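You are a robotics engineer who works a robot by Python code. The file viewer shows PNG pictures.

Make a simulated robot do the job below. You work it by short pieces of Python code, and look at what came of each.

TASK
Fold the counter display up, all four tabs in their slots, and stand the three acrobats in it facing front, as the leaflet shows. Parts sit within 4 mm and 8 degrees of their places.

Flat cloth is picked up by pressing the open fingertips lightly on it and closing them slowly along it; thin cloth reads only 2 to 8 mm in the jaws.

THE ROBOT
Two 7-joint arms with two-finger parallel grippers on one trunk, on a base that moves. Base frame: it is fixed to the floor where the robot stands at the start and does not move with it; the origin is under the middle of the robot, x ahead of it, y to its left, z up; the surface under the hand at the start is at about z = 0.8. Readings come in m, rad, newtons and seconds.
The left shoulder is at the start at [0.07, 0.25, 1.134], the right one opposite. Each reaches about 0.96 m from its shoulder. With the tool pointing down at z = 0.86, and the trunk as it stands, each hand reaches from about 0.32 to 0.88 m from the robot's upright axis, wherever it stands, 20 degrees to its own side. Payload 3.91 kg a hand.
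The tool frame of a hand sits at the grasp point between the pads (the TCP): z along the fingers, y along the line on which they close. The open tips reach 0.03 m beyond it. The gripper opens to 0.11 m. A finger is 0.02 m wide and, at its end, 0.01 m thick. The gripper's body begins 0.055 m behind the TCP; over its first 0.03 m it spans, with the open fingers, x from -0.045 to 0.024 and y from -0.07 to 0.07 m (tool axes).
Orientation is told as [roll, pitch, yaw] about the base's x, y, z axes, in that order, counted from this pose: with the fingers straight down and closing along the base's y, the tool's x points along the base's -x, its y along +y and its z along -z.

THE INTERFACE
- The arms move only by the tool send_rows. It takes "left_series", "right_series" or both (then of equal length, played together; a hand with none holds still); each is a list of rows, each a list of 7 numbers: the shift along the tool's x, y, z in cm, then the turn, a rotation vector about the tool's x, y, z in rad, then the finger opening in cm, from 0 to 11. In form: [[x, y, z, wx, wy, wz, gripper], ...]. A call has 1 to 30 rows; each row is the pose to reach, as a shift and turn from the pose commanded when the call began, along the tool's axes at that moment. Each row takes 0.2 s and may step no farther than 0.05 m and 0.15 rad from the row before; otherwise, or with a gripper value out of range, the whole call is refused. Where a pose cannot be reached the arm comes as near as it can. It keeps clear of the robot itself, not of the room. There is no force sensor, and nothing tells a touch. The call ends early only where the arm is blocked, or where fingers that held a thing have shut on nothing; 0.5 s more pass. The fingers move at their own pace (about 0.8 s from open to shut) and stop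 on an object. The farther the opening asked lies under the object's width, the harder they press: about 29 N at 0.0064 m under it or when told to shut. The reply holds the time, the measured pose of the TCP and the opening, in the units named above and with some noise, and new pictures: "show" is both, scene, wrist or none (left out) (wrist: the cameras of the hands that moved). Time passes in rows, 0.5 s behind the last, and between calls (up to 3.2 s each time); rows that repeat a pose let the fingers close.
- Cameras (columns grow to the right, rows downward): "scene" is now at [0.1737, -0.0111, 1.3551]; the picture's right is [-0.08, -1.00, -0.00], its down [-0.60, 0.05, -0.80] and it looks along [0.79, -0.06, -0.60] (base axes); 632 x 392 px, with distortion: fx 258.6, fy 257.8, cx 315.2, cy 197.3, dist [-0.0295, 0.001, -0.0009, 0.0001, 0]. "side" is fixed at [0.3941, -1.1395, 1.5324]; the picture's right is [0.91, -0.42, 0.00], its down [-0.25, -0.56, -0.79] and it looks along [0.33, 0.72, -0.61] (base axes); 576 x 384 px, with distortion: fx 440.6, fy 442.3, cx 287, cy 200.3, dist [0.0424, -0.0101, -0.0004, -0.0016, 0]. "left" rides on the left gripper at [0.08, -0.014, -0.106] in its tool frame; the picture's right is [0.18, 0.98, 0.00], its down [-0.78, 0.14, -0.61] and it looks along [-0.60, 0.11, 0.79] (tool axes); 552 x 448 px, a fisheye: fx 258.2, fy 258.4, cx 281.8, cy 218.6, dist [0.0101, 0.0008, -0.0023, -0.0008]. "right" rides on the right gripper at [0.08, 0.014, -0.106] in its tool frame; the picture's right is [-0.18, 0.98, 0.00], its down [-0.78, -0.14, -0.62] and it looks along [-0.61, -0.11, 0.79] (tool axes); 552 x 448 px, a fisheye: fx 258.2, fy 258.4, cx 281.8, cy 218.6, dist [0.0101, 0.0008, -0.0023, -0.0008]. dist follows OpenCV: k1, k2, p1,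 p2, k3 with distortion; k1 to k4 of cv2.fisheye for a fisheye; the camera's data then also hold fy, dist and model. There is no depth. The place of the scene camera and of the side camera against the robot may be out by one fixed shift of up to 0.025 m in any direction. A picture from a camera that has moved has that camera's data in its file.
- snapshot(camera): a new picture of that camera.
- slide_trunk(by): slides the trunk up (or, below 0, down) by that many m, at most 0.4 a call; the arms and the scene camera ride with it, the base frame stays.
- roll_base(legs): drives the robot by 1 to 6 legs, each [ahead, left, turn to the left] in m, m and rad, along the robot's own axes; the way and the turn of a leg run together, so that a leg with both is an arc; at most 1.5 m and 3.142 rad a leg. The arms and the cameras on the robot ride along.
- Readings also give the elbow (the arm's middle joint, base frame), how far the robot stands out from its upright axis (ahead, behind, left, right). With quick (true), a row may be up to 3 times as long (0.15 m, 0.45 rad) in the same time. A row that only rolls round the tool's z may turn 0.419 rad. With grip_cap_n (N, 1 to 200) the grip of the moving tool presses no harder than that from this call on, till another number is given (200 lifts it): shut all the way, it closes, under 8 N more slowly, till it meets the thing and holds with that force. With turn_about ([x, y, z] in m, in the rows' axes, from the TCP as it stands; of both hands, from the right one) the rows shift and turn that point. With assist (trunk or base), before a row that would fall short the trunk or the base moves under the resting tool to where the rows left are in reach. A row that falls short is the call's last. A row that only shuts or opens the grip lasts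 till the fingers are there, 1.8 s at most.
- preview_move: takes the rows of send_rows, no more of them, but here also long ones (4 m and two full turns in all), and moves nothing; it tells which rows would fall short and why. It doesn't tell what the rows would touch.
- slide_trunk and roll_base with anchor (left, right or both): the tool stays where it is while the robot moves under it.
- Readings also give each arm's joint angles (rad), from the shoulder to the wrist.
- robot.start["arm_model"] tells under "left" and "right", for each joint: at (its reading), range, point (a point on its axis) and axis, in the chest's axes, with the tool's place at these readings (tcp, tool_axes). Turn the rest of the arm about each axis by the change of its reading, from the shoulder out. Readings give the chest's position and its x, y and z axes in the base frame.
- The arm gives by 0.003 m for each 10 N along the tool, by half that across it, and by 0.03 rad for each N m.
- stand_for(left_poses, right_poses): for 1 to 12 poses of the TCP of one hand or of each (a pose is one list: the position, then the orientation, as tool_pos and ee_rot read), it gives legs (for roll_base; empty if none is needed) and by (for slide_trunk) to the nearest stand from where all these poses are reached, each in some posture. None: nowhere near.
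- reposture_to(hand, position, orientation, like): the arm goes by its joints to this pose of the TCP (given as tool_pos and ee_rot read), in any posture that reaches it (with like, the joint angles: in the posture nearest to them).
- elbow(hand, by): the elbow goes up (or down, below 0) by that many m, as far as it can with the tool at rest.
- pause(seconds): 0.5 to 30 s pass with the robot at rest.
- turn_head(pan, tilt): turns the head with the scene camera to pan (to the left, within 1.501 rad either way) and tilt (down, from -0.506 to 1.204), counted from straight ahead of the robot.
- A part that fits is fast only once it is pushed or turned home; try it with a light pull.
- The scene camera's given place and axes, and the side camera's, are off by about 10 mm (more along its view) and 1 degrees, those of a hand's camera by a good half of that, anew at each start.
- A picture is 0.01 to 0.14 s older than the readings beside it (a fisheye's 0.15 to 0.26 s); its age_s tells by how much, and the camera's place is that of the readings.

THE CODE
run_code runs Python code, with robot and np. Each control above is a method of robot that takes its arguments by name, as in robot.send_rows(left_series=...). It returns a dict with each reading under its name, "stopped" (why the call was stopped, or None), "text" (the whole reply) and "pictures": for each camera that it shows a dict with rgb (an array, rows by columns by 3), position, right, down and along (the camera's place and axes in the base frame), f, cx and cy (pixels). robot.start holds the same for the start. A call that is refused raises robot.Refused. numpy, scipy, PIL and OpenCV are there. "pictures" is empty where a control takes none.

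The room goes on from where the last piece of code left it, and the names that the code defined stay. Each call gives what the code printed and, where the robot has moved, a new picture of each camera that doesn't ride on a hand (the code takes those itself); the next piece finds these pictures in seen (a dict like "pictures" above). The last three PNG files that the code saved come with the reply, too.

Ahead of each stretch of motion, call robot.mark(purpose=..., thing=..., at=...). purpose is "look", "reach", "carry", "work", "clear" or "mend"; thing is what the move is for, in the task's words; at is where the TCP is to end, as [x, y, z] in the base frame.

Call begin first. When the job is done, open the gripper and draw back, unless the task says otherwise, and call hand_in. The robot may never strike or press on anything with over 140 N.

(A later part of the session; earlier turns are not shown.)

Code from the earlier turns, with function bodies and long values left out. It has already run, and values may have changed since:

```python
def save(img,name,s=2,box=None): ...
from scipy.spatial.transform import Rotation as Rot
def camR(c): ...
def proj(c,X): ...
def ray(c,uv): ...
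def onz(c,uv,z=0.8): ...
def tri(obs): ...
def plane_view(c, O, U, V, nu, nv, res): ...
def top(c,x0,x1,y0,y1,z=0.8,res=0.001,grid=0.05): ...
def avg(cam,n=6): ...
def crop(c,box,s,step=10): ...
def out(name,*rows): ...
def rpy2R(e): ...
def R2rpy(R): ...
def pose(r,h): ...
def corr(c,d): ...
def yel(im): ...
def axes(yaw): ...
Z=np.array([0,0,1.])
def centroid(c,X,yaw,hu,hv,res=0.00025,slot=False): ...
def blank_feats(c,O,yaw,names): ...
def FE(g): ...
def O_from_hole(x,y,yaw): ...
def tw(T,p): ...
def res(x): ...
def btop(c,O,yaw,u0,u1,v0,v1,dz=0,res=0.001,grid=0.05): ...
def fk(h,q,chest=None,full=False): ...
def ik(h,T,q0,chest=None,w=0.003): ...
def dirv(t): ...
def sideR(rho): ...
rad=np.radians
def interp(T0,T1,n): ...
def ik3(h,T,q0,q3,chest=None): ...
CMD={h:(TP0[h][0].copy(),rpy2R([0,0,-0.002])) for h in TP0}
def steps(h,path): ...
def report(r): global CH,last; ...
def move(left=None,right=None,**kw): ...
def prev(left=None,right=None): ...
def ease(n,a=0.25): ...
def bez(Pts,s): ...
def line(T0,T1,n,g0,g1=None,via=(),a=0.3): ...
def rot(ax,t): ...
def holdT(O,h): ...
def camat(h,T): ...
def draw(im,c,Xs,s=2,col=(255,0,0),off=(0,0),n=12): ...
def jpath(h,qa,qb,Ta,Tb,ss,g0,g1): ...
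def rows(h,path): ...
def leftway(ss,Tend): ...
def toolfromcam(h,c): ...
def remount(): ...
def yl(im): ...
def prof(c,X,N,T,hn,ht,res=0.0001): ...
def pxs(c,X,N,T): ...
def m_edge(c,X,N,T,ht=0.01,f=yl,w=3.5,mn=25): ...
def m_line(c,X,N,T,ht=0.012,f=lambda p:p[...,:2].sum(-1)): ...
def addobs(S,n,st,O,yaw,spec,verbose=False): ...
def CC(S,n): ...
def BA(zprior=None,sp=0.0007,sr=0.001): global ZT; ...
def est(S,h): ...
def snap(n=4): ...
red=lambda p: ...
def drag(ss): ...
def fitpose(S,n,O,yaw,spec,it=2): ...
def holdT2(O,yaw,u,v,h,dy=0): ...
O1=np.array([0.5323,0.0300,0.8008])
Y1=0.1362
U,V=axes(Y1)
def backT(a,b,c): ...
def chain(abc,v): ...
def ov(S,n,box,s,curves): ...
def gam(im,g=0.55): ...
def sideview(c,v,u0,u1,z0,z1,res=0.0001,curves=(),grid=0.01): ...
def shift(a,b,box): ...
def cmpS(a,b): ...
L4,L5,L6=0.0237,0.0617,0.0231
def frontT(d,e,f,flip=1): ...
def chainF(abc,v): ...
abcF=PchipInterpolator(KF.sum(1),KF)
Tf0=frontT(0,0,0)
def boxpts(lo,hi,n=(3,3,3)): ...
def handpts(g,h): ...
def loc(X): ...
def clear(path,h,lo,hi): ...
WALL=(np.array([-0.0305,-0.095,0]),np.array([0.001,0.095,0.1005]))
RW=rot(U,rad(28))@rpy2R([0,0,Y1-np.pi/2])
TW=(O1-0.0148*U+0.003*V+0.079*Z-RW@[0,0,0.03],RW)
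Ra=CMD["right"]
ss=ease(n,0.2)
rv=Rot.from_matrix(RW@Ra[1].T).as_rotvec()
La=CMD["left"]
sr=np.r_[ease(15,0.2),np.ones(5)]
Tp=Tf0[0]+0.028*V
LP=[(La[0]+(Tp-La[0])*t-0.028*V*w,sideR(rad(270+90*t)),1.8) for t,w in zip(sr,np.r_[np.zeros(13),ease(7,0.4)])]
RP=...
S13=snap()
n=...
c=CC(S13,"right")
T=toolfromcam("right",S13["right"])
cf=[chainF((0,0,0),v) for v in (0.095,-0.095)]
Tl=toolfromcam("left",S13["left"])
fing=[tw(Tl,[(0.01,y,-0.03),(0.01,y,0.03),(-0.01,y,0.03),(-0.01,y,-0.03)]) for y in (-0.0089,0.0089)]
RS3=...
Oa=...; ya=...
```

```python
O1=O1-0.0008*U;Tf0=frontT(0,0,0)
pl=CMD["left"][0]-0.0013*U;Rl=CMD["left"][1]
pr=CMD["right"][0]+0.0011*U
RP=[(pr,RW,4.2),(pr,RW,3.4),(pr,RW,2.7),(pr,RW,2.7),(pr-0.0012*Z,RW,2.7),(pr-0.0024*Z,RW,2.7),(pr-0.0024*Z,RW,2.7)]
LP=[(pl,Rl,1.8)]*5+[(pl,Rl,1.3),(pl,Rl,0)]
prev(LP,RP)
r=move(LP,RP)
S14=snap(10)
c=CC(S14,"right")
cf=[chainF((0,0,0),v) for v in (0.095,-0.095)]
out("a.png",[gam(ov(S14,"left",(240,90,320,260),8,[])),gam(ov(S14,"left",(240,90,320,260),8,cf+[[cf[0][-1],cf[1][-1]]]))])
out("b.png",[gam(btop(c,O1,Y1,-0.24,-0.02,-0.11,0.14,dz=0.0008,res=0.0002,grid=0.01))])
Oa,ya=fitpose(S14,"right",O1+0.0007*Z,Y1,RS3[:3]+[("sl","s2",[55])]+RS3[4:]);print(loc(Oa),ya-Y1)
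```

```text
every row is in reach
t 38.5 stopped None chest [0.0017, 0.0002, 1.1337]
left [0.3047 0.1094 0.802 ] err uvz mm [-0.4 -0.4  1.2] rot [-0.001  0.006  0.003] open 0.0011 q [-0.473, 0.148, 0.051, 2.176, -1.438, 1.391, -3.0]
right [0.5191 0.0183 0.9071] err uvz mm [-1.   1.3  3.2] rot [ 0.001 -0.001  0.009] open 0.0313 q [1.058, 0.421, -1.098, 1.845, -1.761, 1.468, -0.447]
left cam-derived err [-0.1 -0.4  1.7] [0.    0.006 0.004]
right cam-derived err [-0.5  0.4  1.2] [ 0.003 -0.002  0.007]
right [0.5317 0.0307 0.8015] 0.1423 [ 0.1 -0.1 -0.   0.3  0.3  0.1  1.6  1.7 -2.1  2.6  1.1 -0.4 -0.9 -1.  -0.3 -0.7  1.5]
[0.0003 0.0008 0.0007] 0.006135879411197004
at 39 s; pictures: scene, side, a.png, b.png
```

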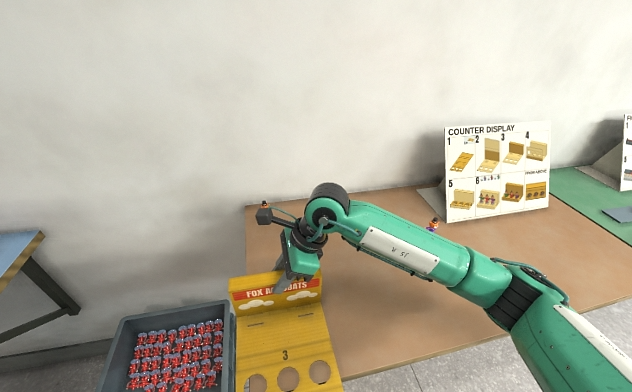

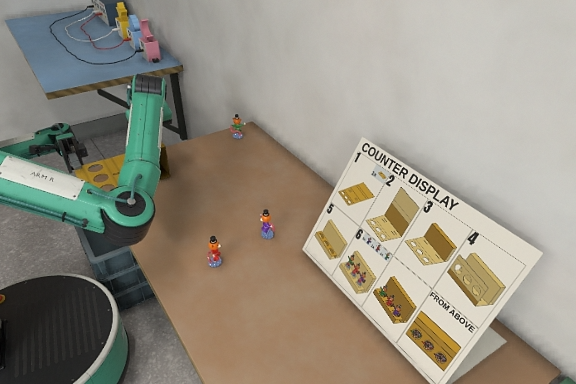

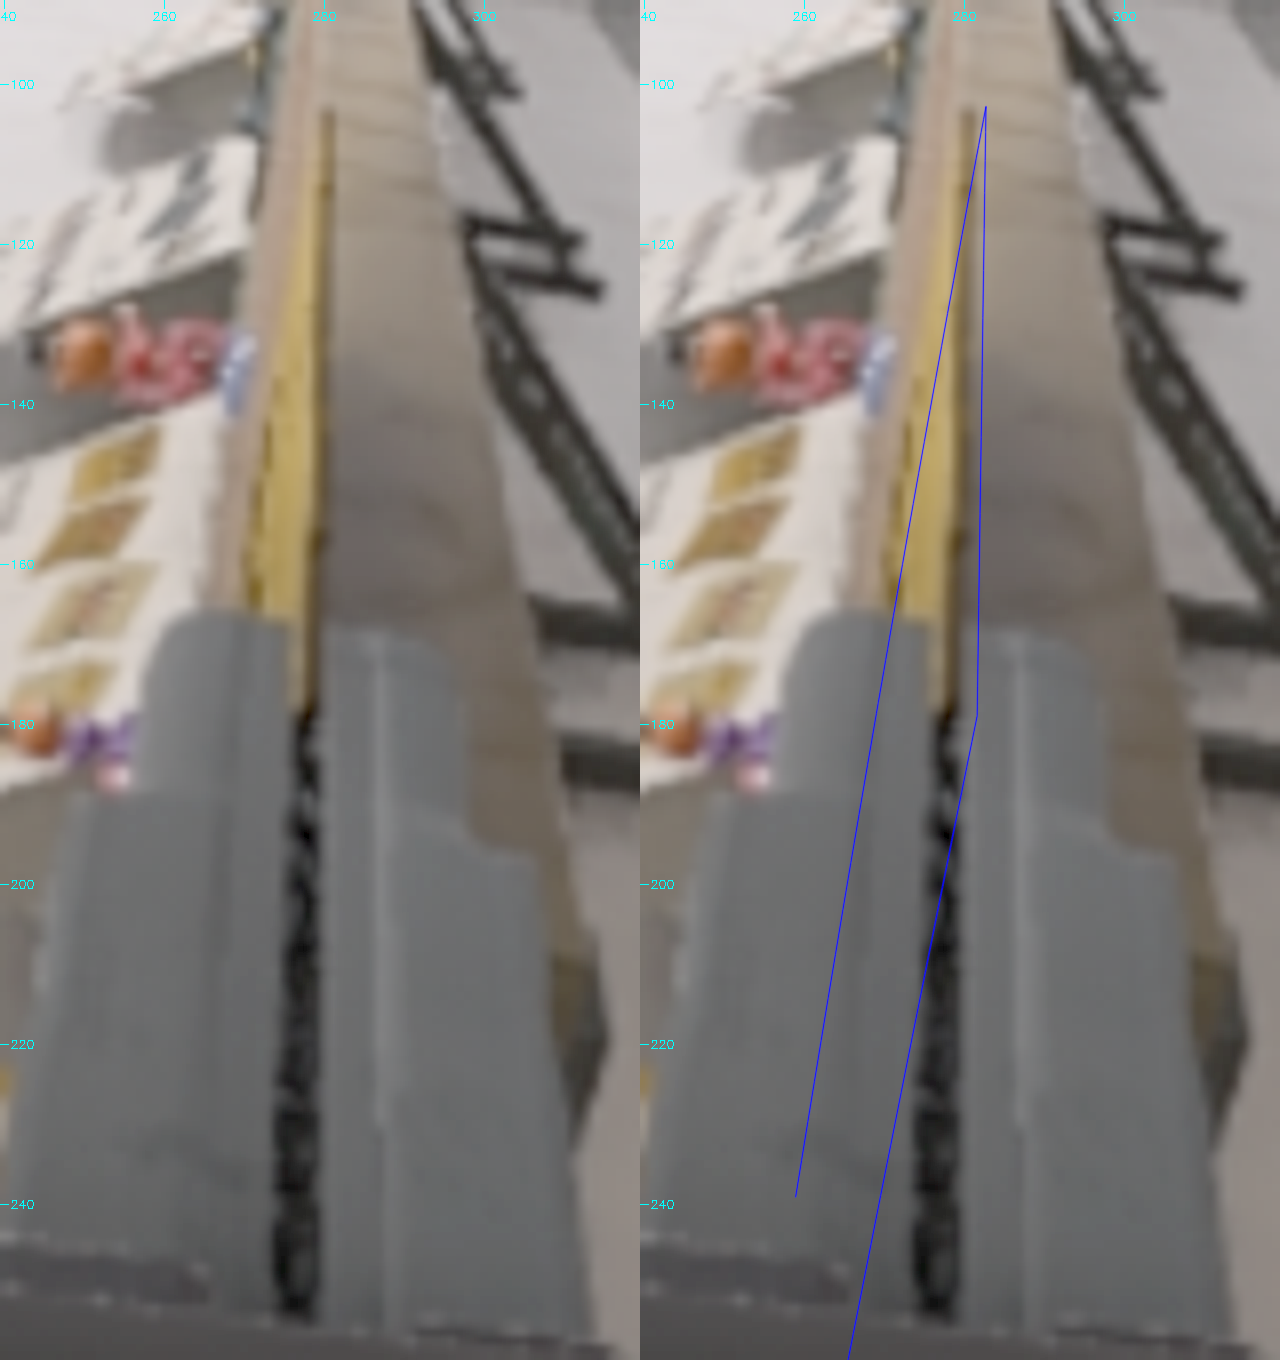

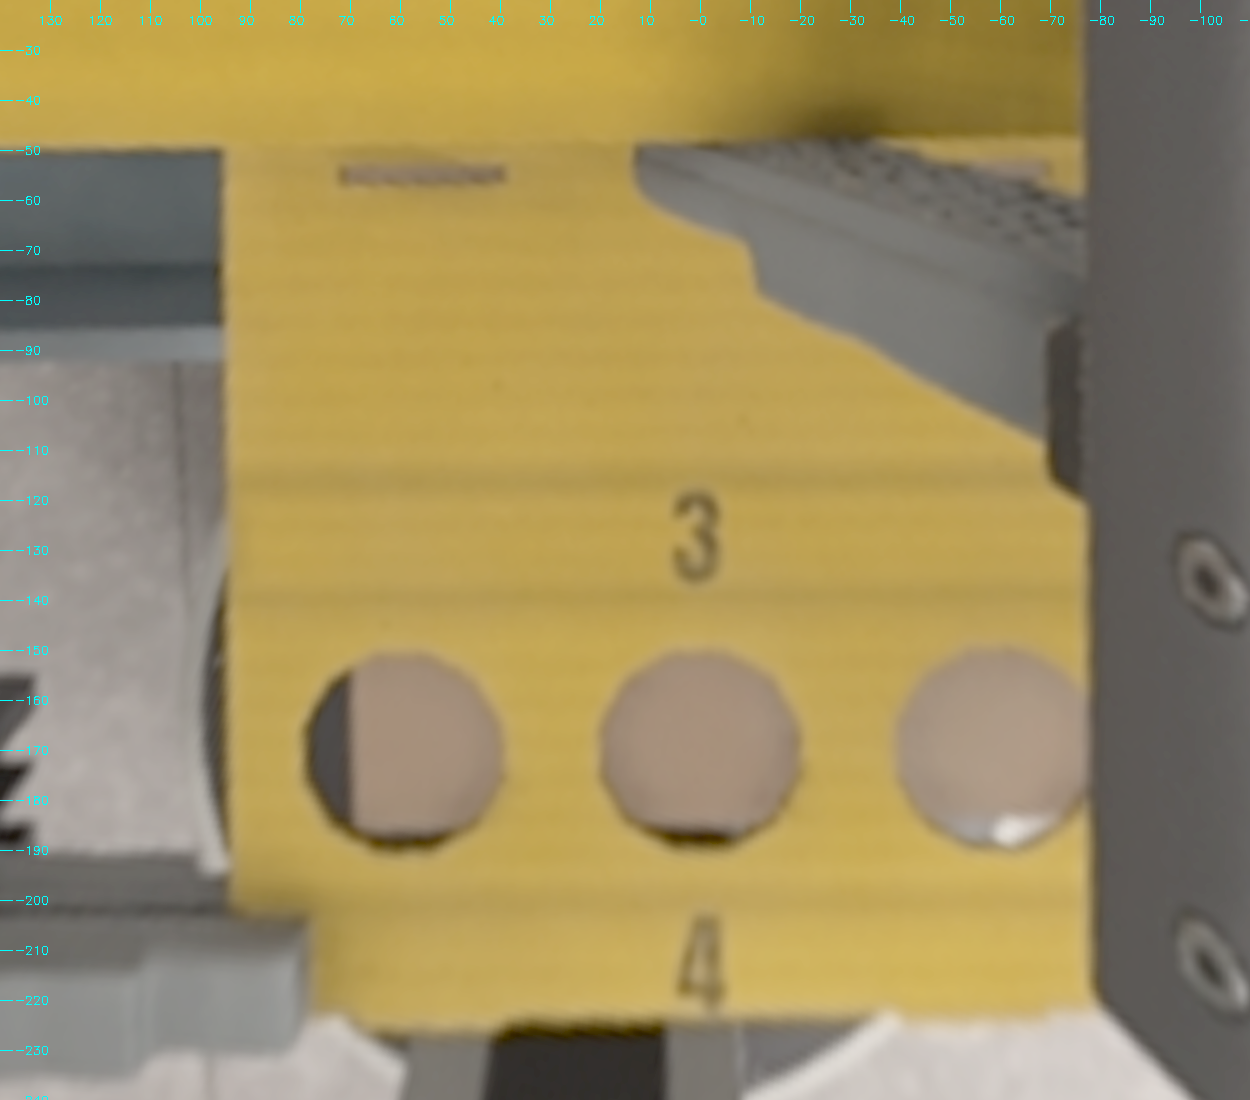

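```python
gF=0.0119
print(loc(frontT(0,0,0)[0]),loc(CMD["left"][0]))
LP=[(*frontT(*abcF(s*132)),0) for s in ease(19,0.13)]
print(steps("left",LP));prev(LP+[(*frontT(*abcF(s)),0) for s in (160,190,220,250,270)])
robot.mark(purpose="work",thing="counter display, front shelf",at=list(frontT(90,90,90)[0]))
r=move(LP)
S15=snap()
cf=[chainF(abcF(132),v) for v in (0.095,-0.095)]
out("a.png",[ov(S15,"side",(30,90,190,230),6,cf),ov(S15,"scene",(190,240,370,392),4,cf)])
out("b.png",[ov(S15,"left",(0,0,552,448),2,cf)]);out("c.png",[ov(S15,"right",(50,0,400,320),4,cf)])
```

```text
[-0.2134  0.11    0.    ] [-0.2135  0.11    0.    ]
(np.float64(0.009471123134857436), 0.14052310626493456)
every row is in reach
t 42.8 stopped None chest [0.0036, 0.0008, 1.1336]
left [0.3936 0.1209 0.886 ] err uvz mm [ 1.4 -1.1 -0.2] rot [-0.     0.006  0.007] open 0.0011 q [-0.176, 0.34, -0.026, 2.194, -1.363, 1.223, -0.41]
right [0.5199 0.0183 0.9068] err uvz mm [-0.2  1.2  2.9] rot [0.005 0.008 0.006] open 0.0317 q [1.058, 0.421, -1.094, 1.843, -1.752, 1.468, -0.445]
left cam-derived err [ 0.4 -0.1 -0.2] [-0.002  0.005  0.008]
right cam-derived err [1.3 0.1 2.8] [0.005 0.008 0.005]
at 43 s; pictures: scene, side, a.png, b.png, c.png
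```

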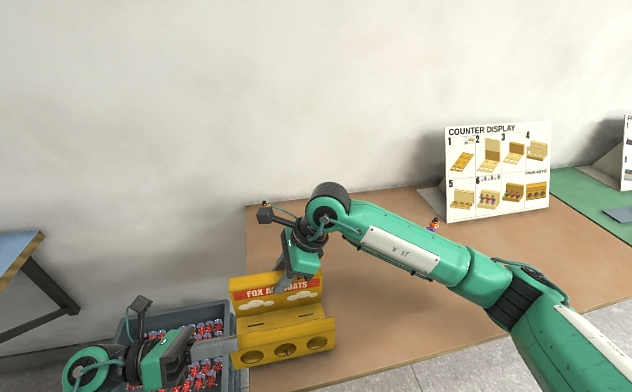

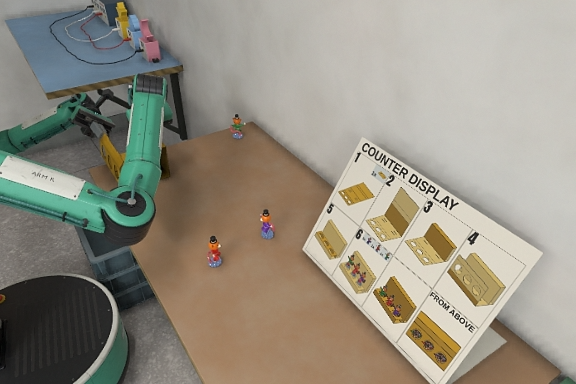

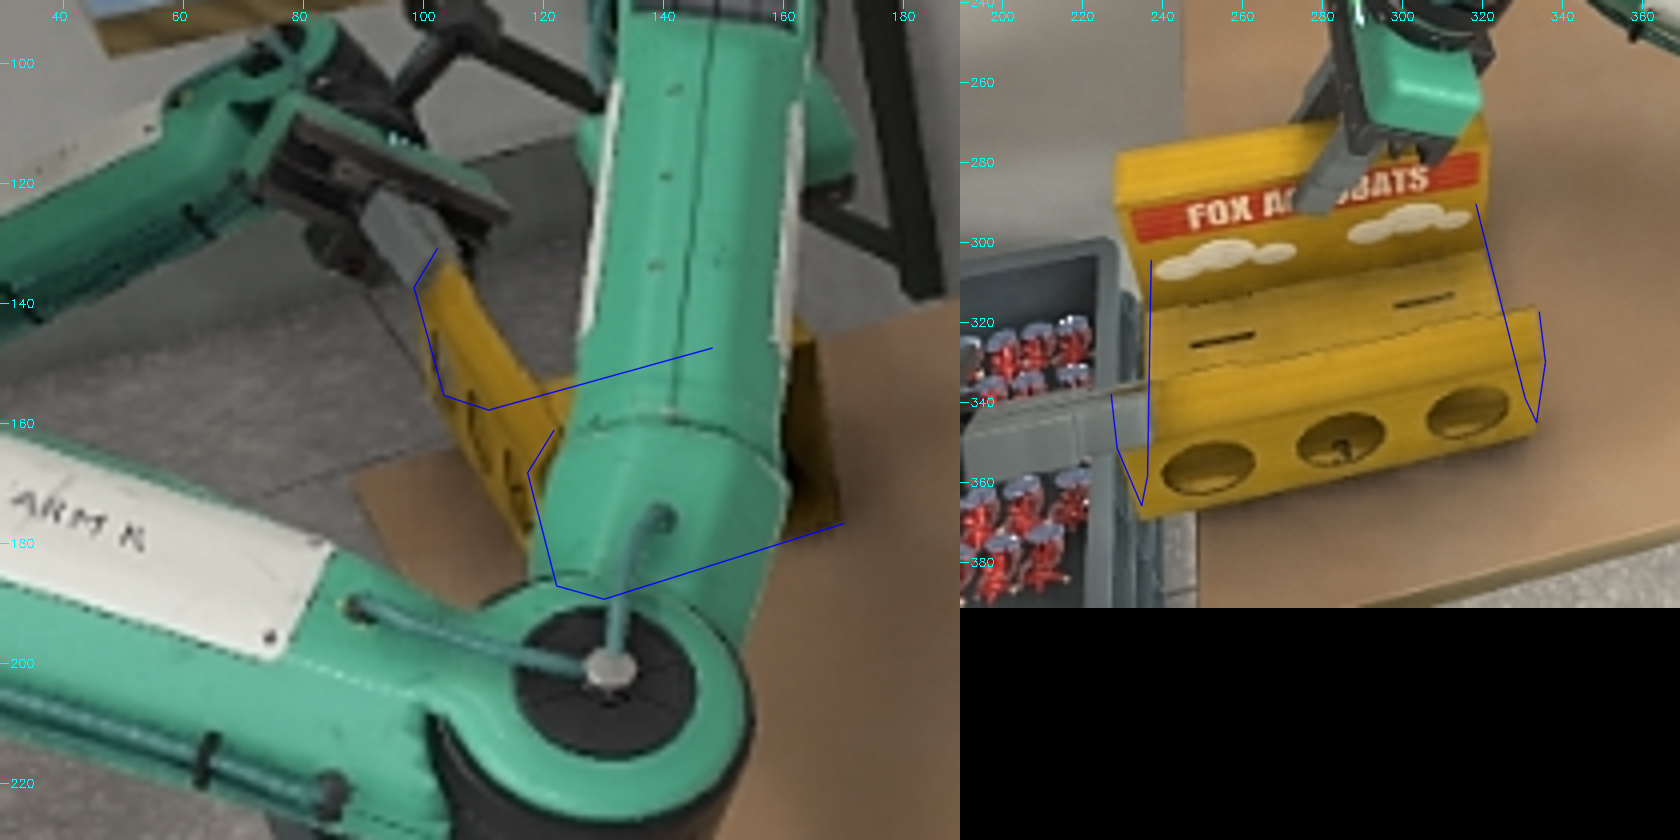

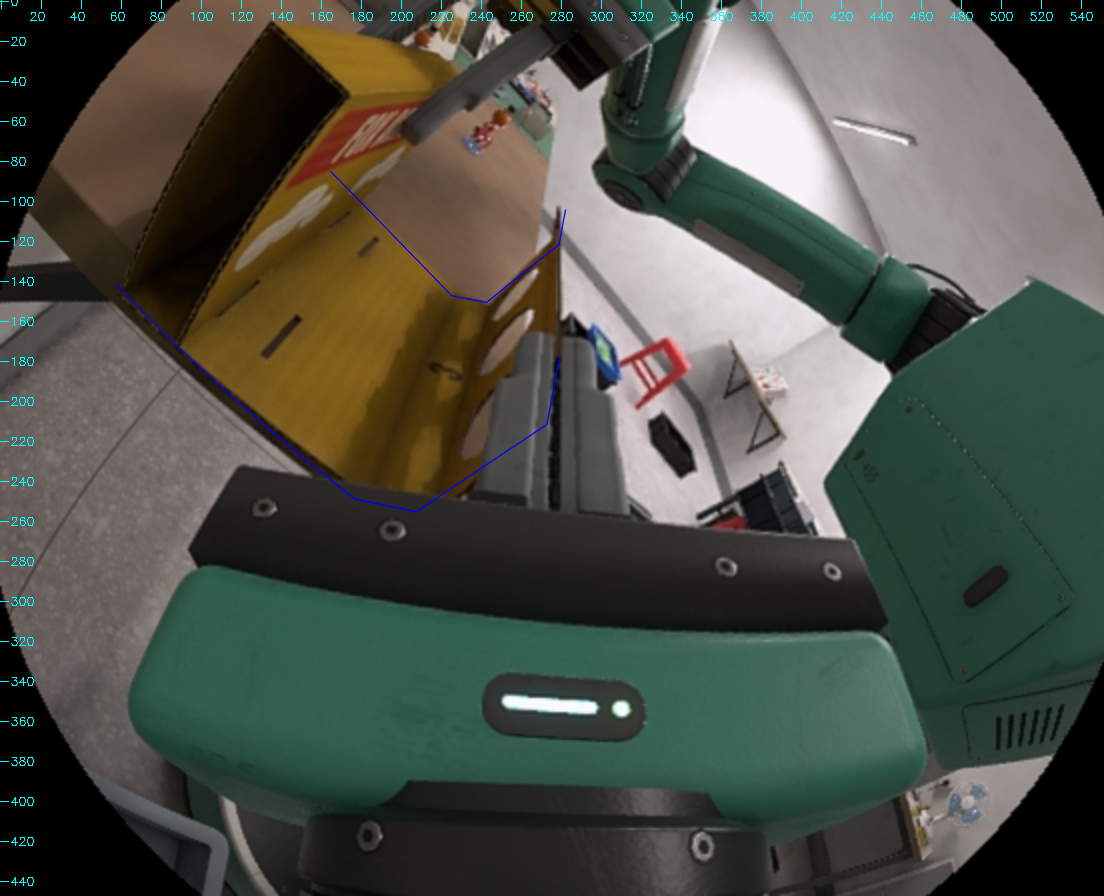

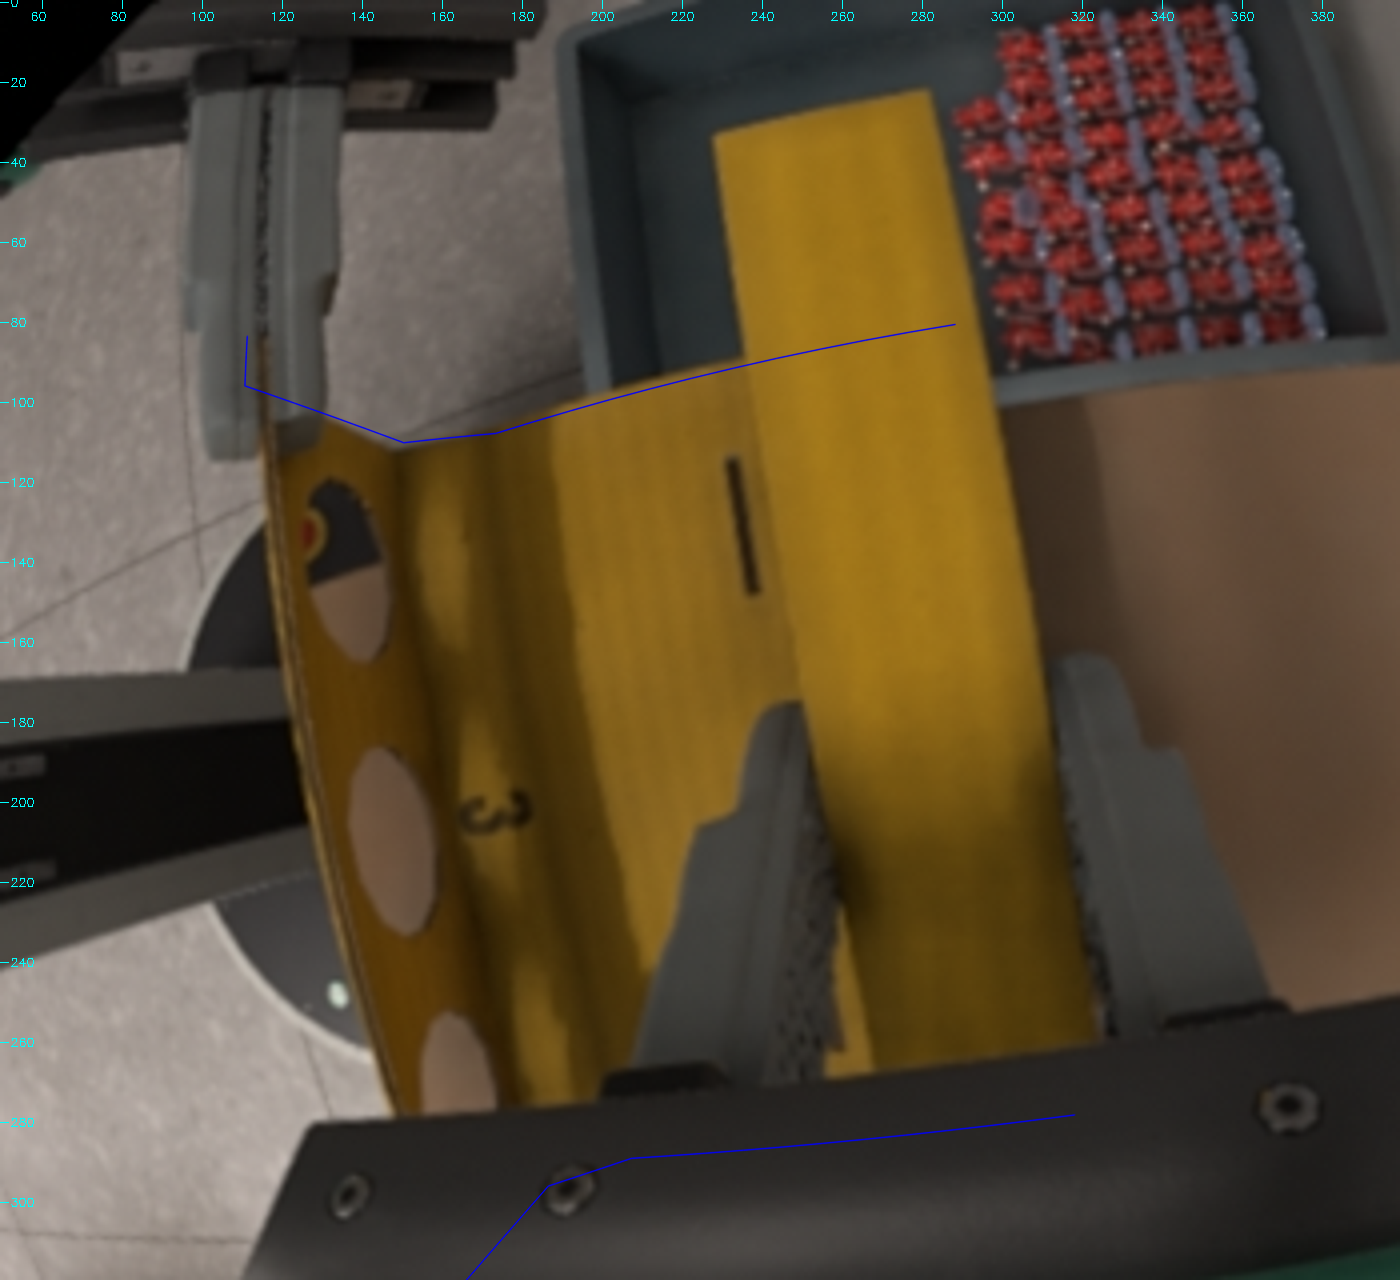

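```python
S15["left"]=avg("left",12)
cv=[chain((90,90,90),v) for v in (0.095,-0.095)]
out("a.png",[sideview(CC(S15,"left"),0.095,-0.15,0.02,-0.015,0.115,curves=cv[:1]+cf[:1])])
out("b.png",[sideview(CC(S15,"left"),-0.095,-0.15,0.02,-0.015,0.115,res=0.00015,curves=cv[1:]+cf[1:])])
```

```text
at 43 s; pictures: a.png, b.png
```

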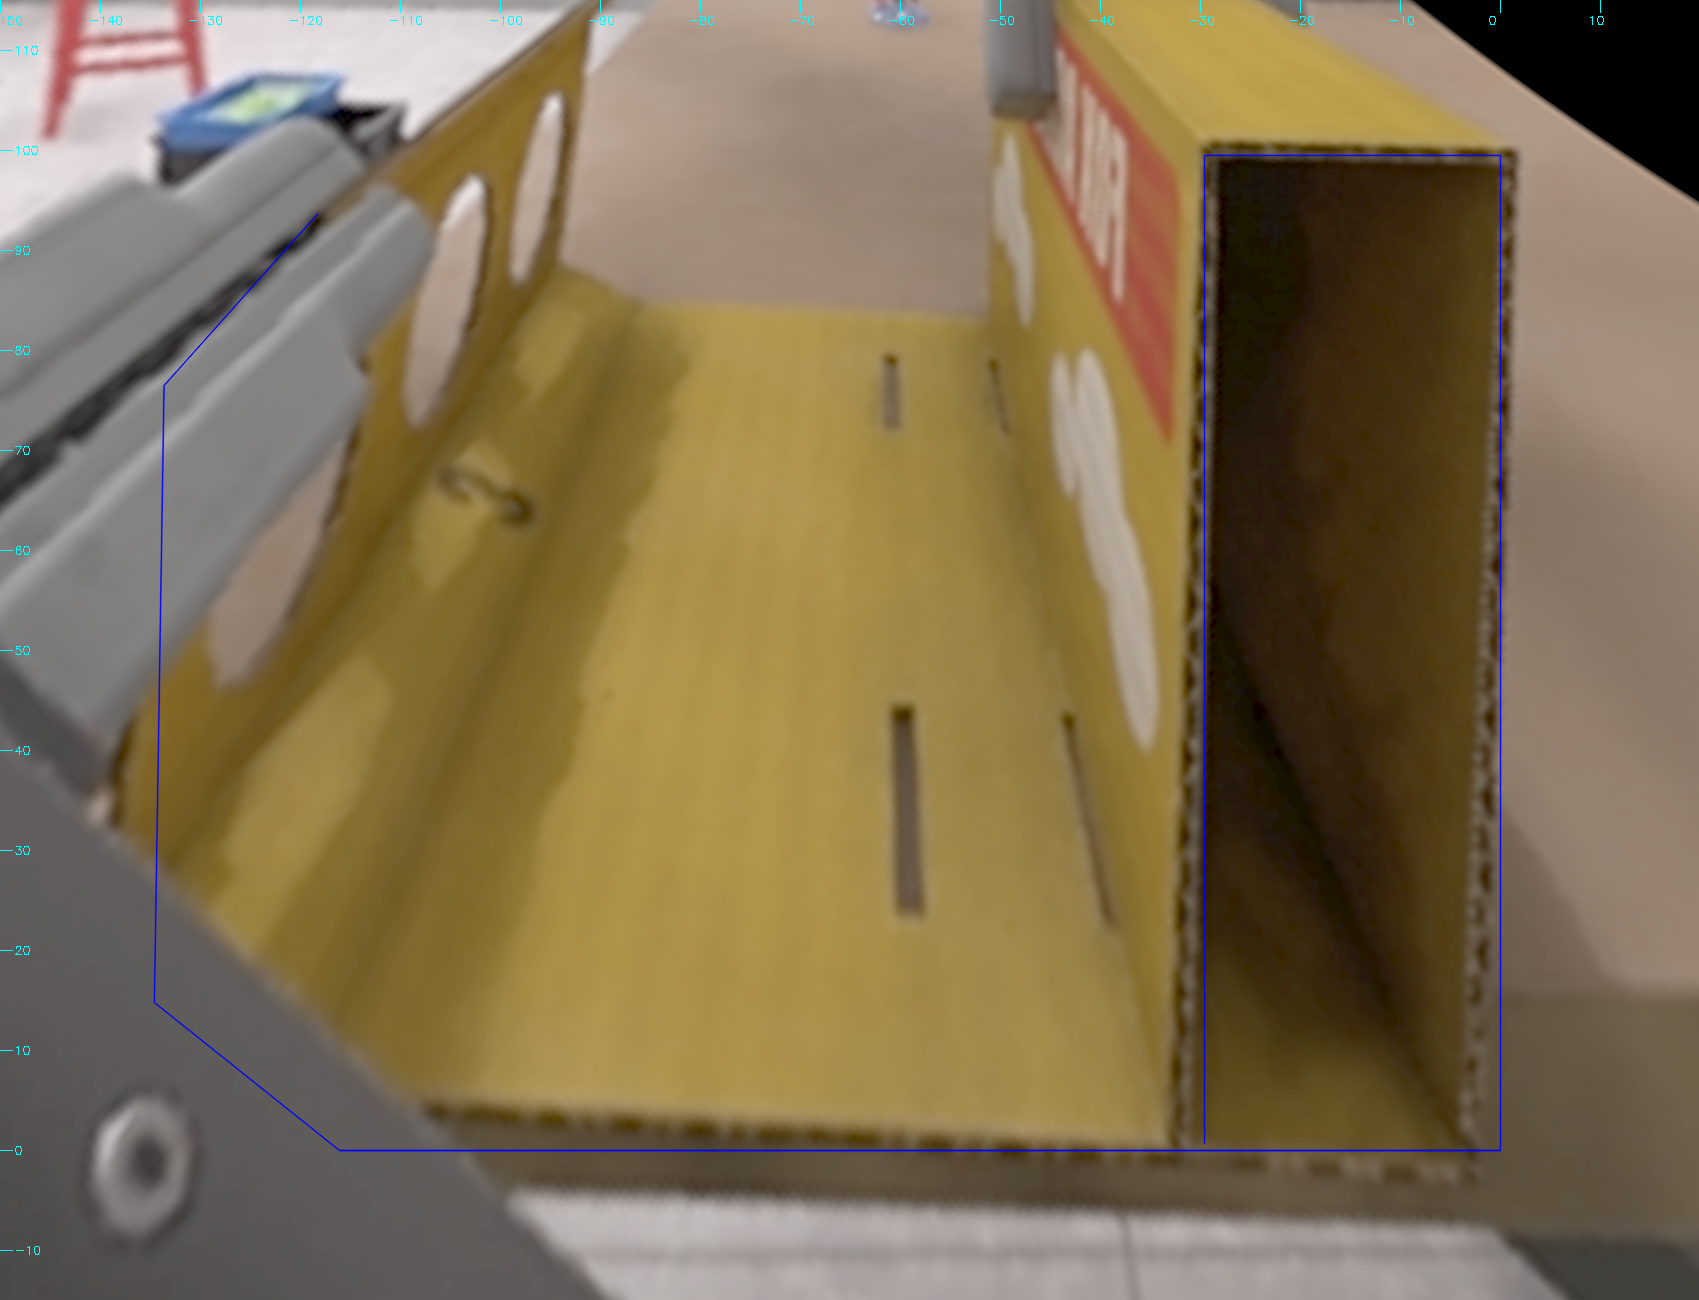

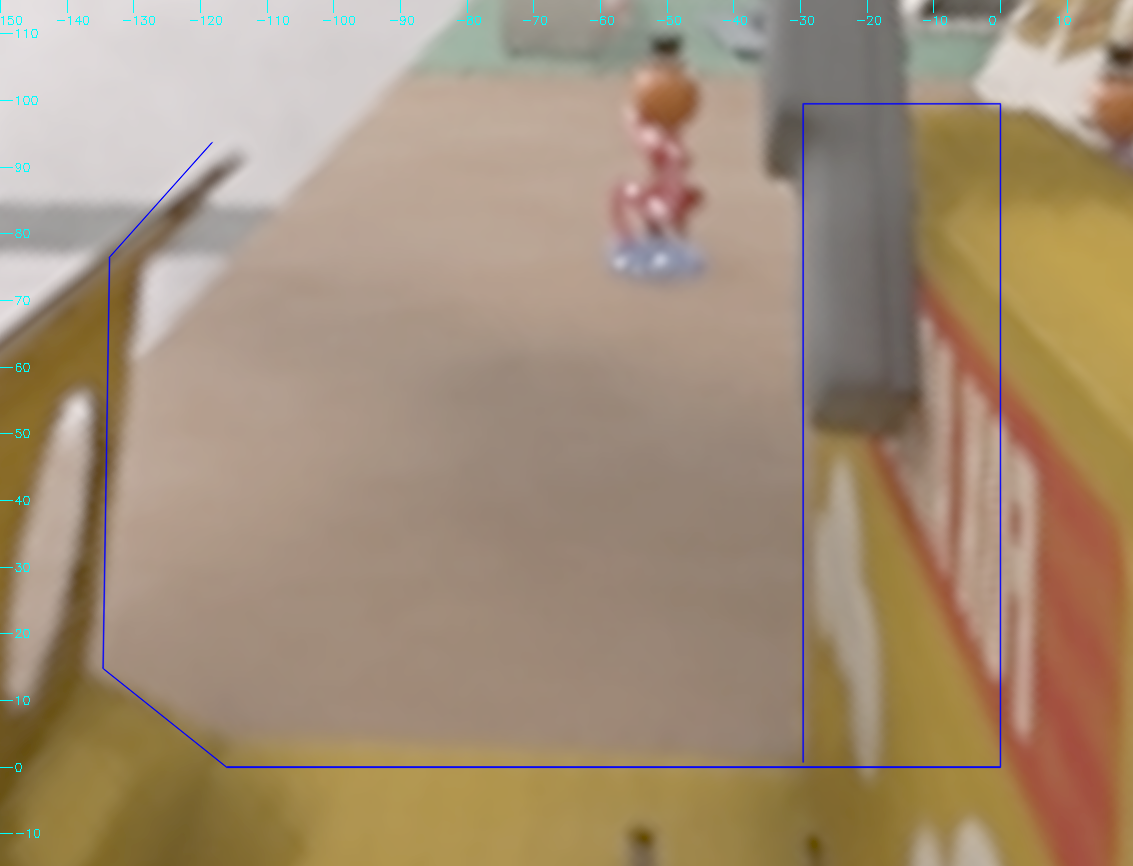

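```python
n=20
LP=[(*frontT(*abcF(132+s*128)),0) for s in ease(n,0.17)]
pr=CMD["right"][0]
RP=[(pr-0.0035*Z*np.clip((i-1)/4,0,1),RW,2.0) for i in range(n)]
print(steps("left",LP))
r=move(LP,RP)
S16=snap(10)
cf=[chainF(abcF(260),v) for v in (0.095,-0.095)]
out("a.png",[sideview(CC(S16,"left"),0.095,-0.14,0.02,-0.015,0.11,curves=cv[:1]+cf[:1])])
out("b.png",[gam(ov(S16,"left",(0,0,552,448),2,[]))]);out("c.png",[gam(ov(S16,"right",(130,20,330,280),5,cf))])
```

```text
(np.float64(0.0060748603801675655), 0.13829867874926235)
t 47.2 stopped None chest [0.0022, 0.0008, 1.1335]
left [0.4571 0.1303 0.8241] err uvz mm [-2.7 -0.4  0.9] rot [-0.     0.003 -0.001] open 0.0011 q [-0.014, 0.518, -0.244, 1.904, -1.154, 1.07, 1.578]
right [0.5194 0.0172 0.9058] err uvz mm [-0.8  0.2  5.4] rot [ 0.002 -0.011 -0.003] open 0.0311 q [1.056, 0.426, -1.096, 1.852, -1.77, 1.461, -0.442]
left cam-derived err [-1.8  0.9  0.6] [-0.     0.003 -0.001]
right cam-derived err [ 0.7 -1.2  5.1] [ 0.004 -0.008 -0.002]
at 47 s; pictures: scene, side, a.png, b.png, c.png
```

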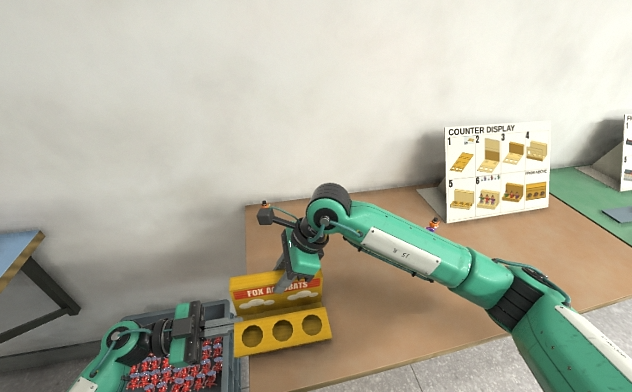

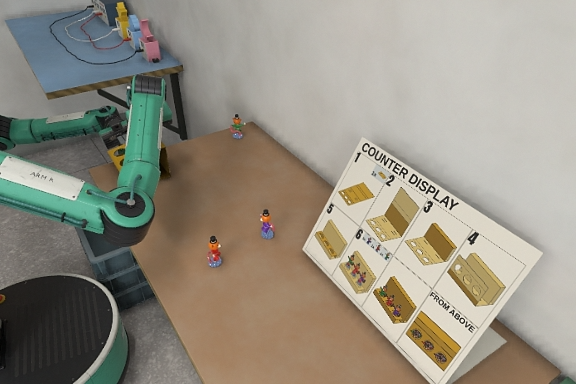

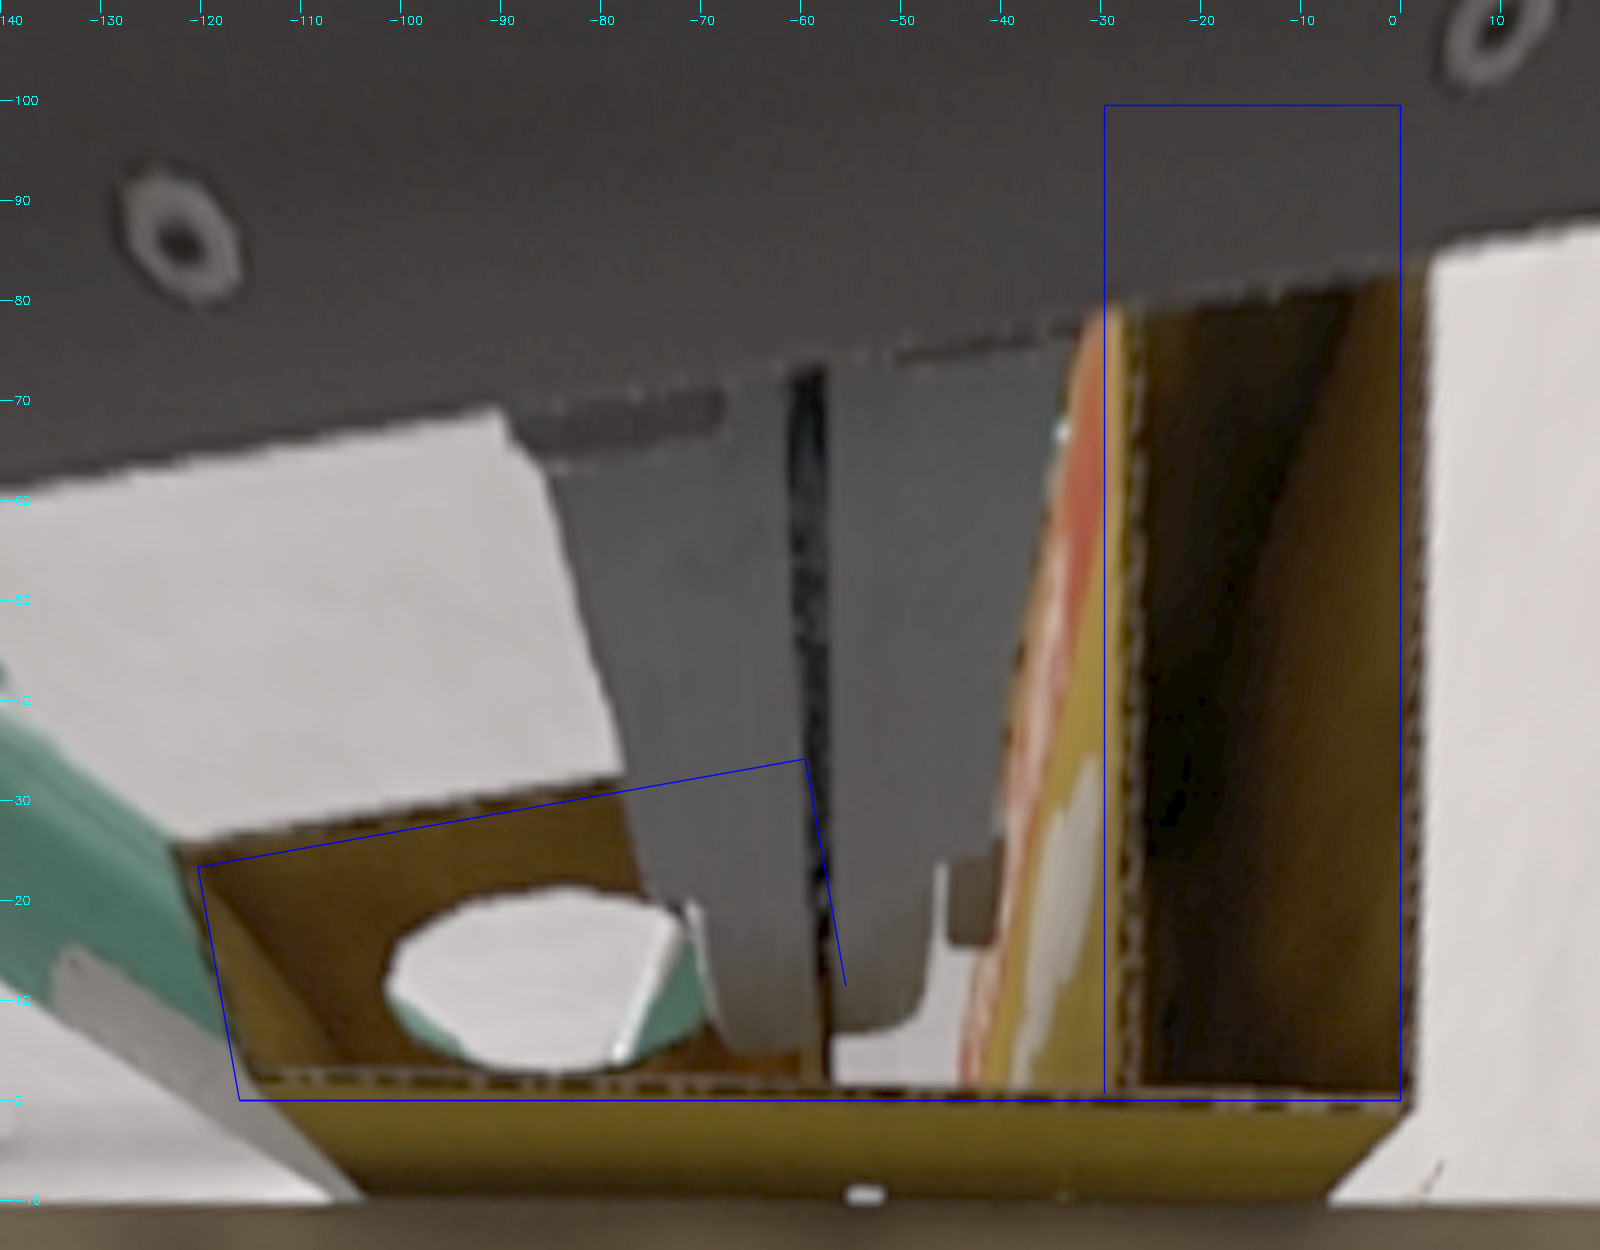

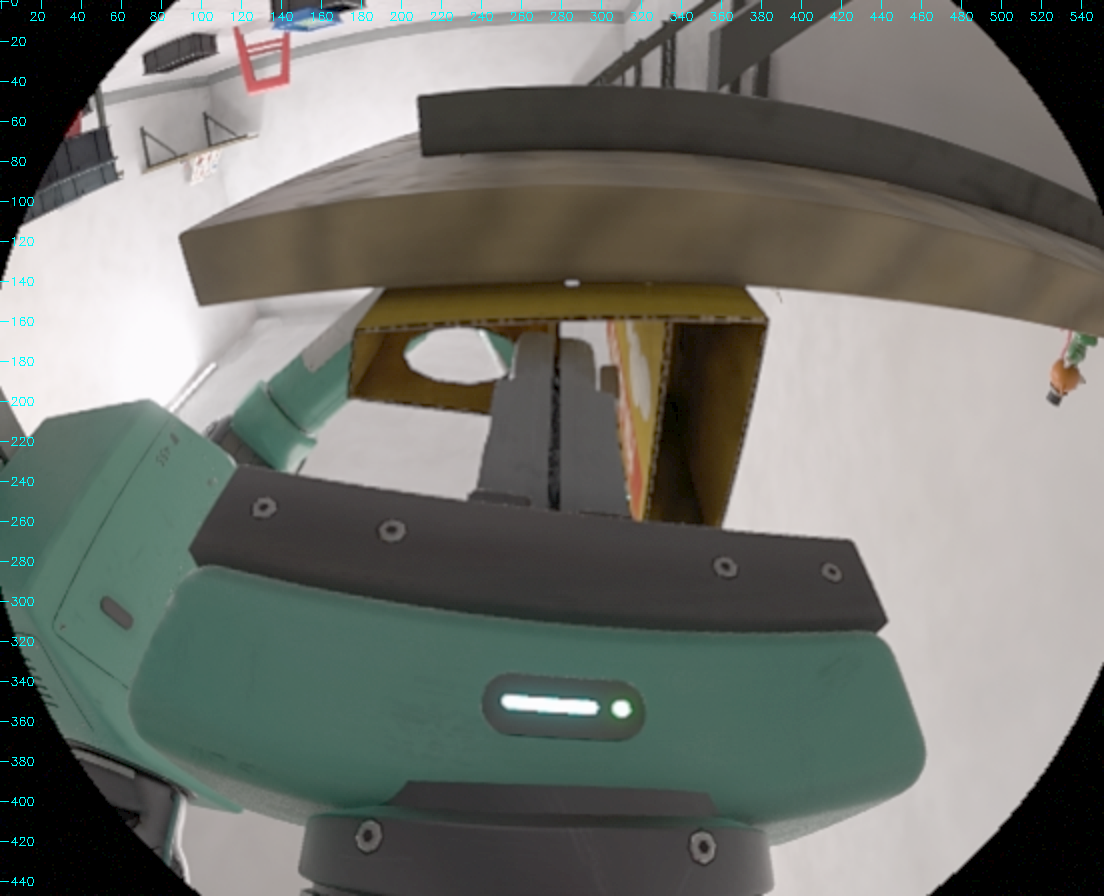

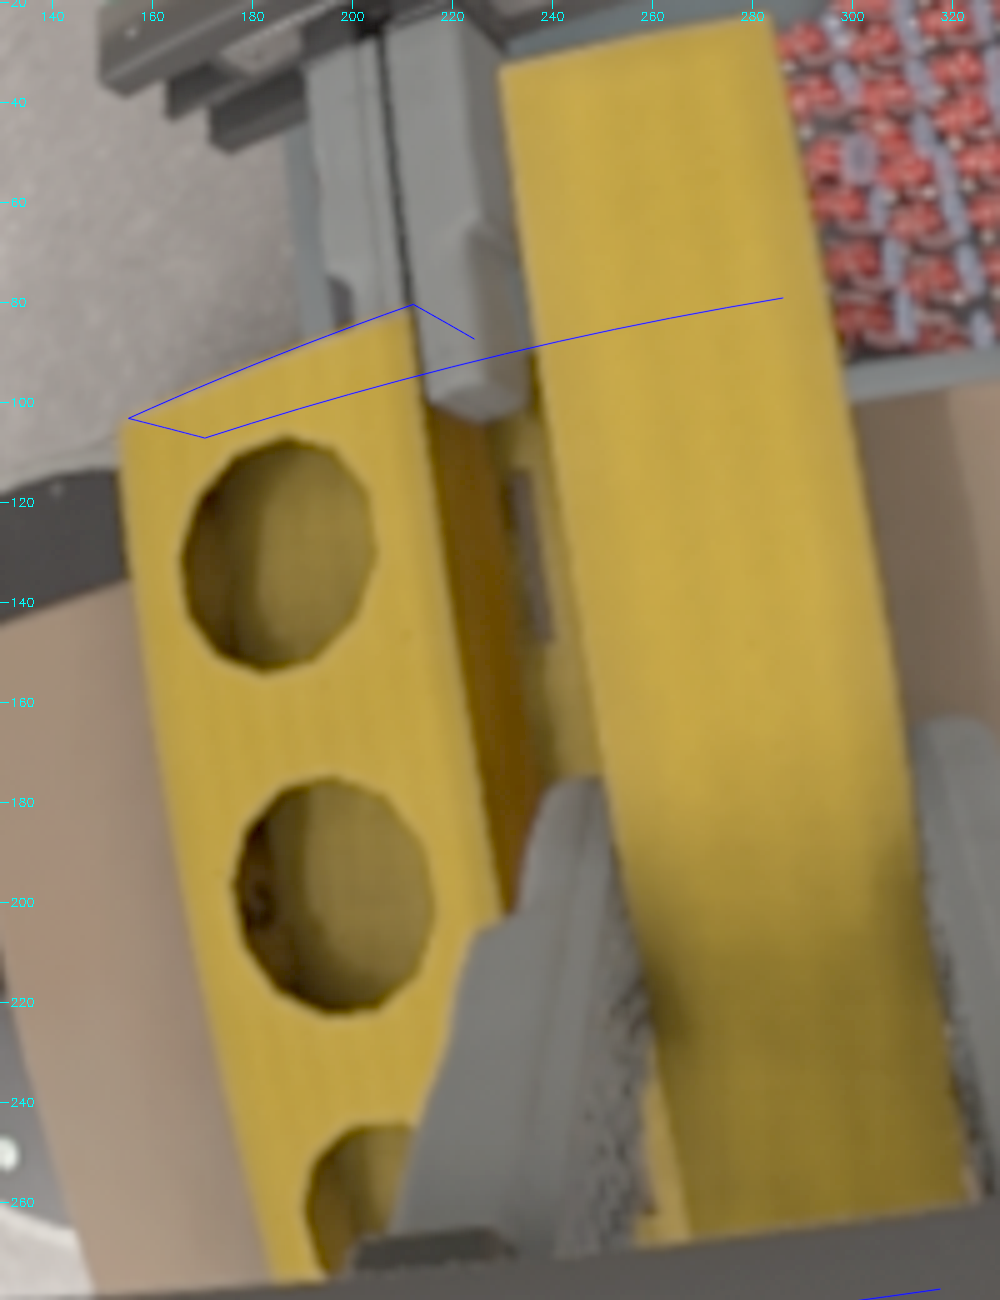

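```python
def planept(c,X,v):
    C=c["position"];d=X-C;return C+d*((v-(C-O1)@V)/(d@V))
c=CC(S16,"left");print(loc(c["position"]),loc(planept(c,O1-0.0534*U+0.095*V-0.0095*Z,0.0715)))
off=0.003*U
LP=[(frontT(d,90,90)[0]+off*k,frontT(d,90,90)[1],0) for d,k in ((81,0.25),(83,0.65),(85,0.92),(86,1))]
r=move(LP)
S17=snap(12)
cf=[chainF((86,90,90),v) for v in (0.095,-0.095)]
def p4(S): 
    T=toolfromcam("left",S["left"]);return [tw(T,[(-gF,0,0.015),(L6+0.0018-gF,0,0.015)])]
out("a.png",[sideview(CC(S17,"left"),0.095,-0.14,0.02,-0.015,0.05,curves=cv[:1]+cf[:1]+p4(S17))])
out("c.png",[gam(ov(S17,"right",(200,80,270,180),12,[])),gam(btop(CC(S17,"right"),O1,Y1,-0.075,-0.04,0.02,0.1,dz=0.0015,res=0.0001,grid=0.005))])
print(loc(p4(S17)[0]),loc(CC(S17,"right")["position"]),loc(CC(S17,"left")["position"]))
```

```text
[-0.0543  0.2211 -0.0575] [-0.0532  0.0715 -0.0006]
t 48.6 stopped None chest [0.0022, 0.0007, 1.1335]
left [0.4629 0.1318 0.8165] err uvz mm [-1.8  0.3 -0.4] rot [ 0.     0.002 -0.004] open 0.0011 q [0.003, 0.527, -0.264, 1.873, -1.134, 1.068, 1.658]
right [0.5196 0.0172 0.9057] err uvz mm [-0.6  0.1  5.3] rot [ 0.003 -0.013 -0.002] open 0.0311 q [1.056, 0.426, -1.096, 1.852, -1.773, 1.459, -0.442]
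left cam-derived err [-1.6  0.7 -0. ] [ 0.001  0.001 -0.006]
right cam-derived err [ 1.3 -0.1  4.9] [ 0.005 -0.011 -0.002]
[[-0.0549  0.0957  0.0279]
 [-0.0532  0.0957  0.0031]] [-0.0031  0.0081  0.2329] [-0.057   0.221  -0.0644]
at 49 s; pictures: scene, side, a.png, c.png
```

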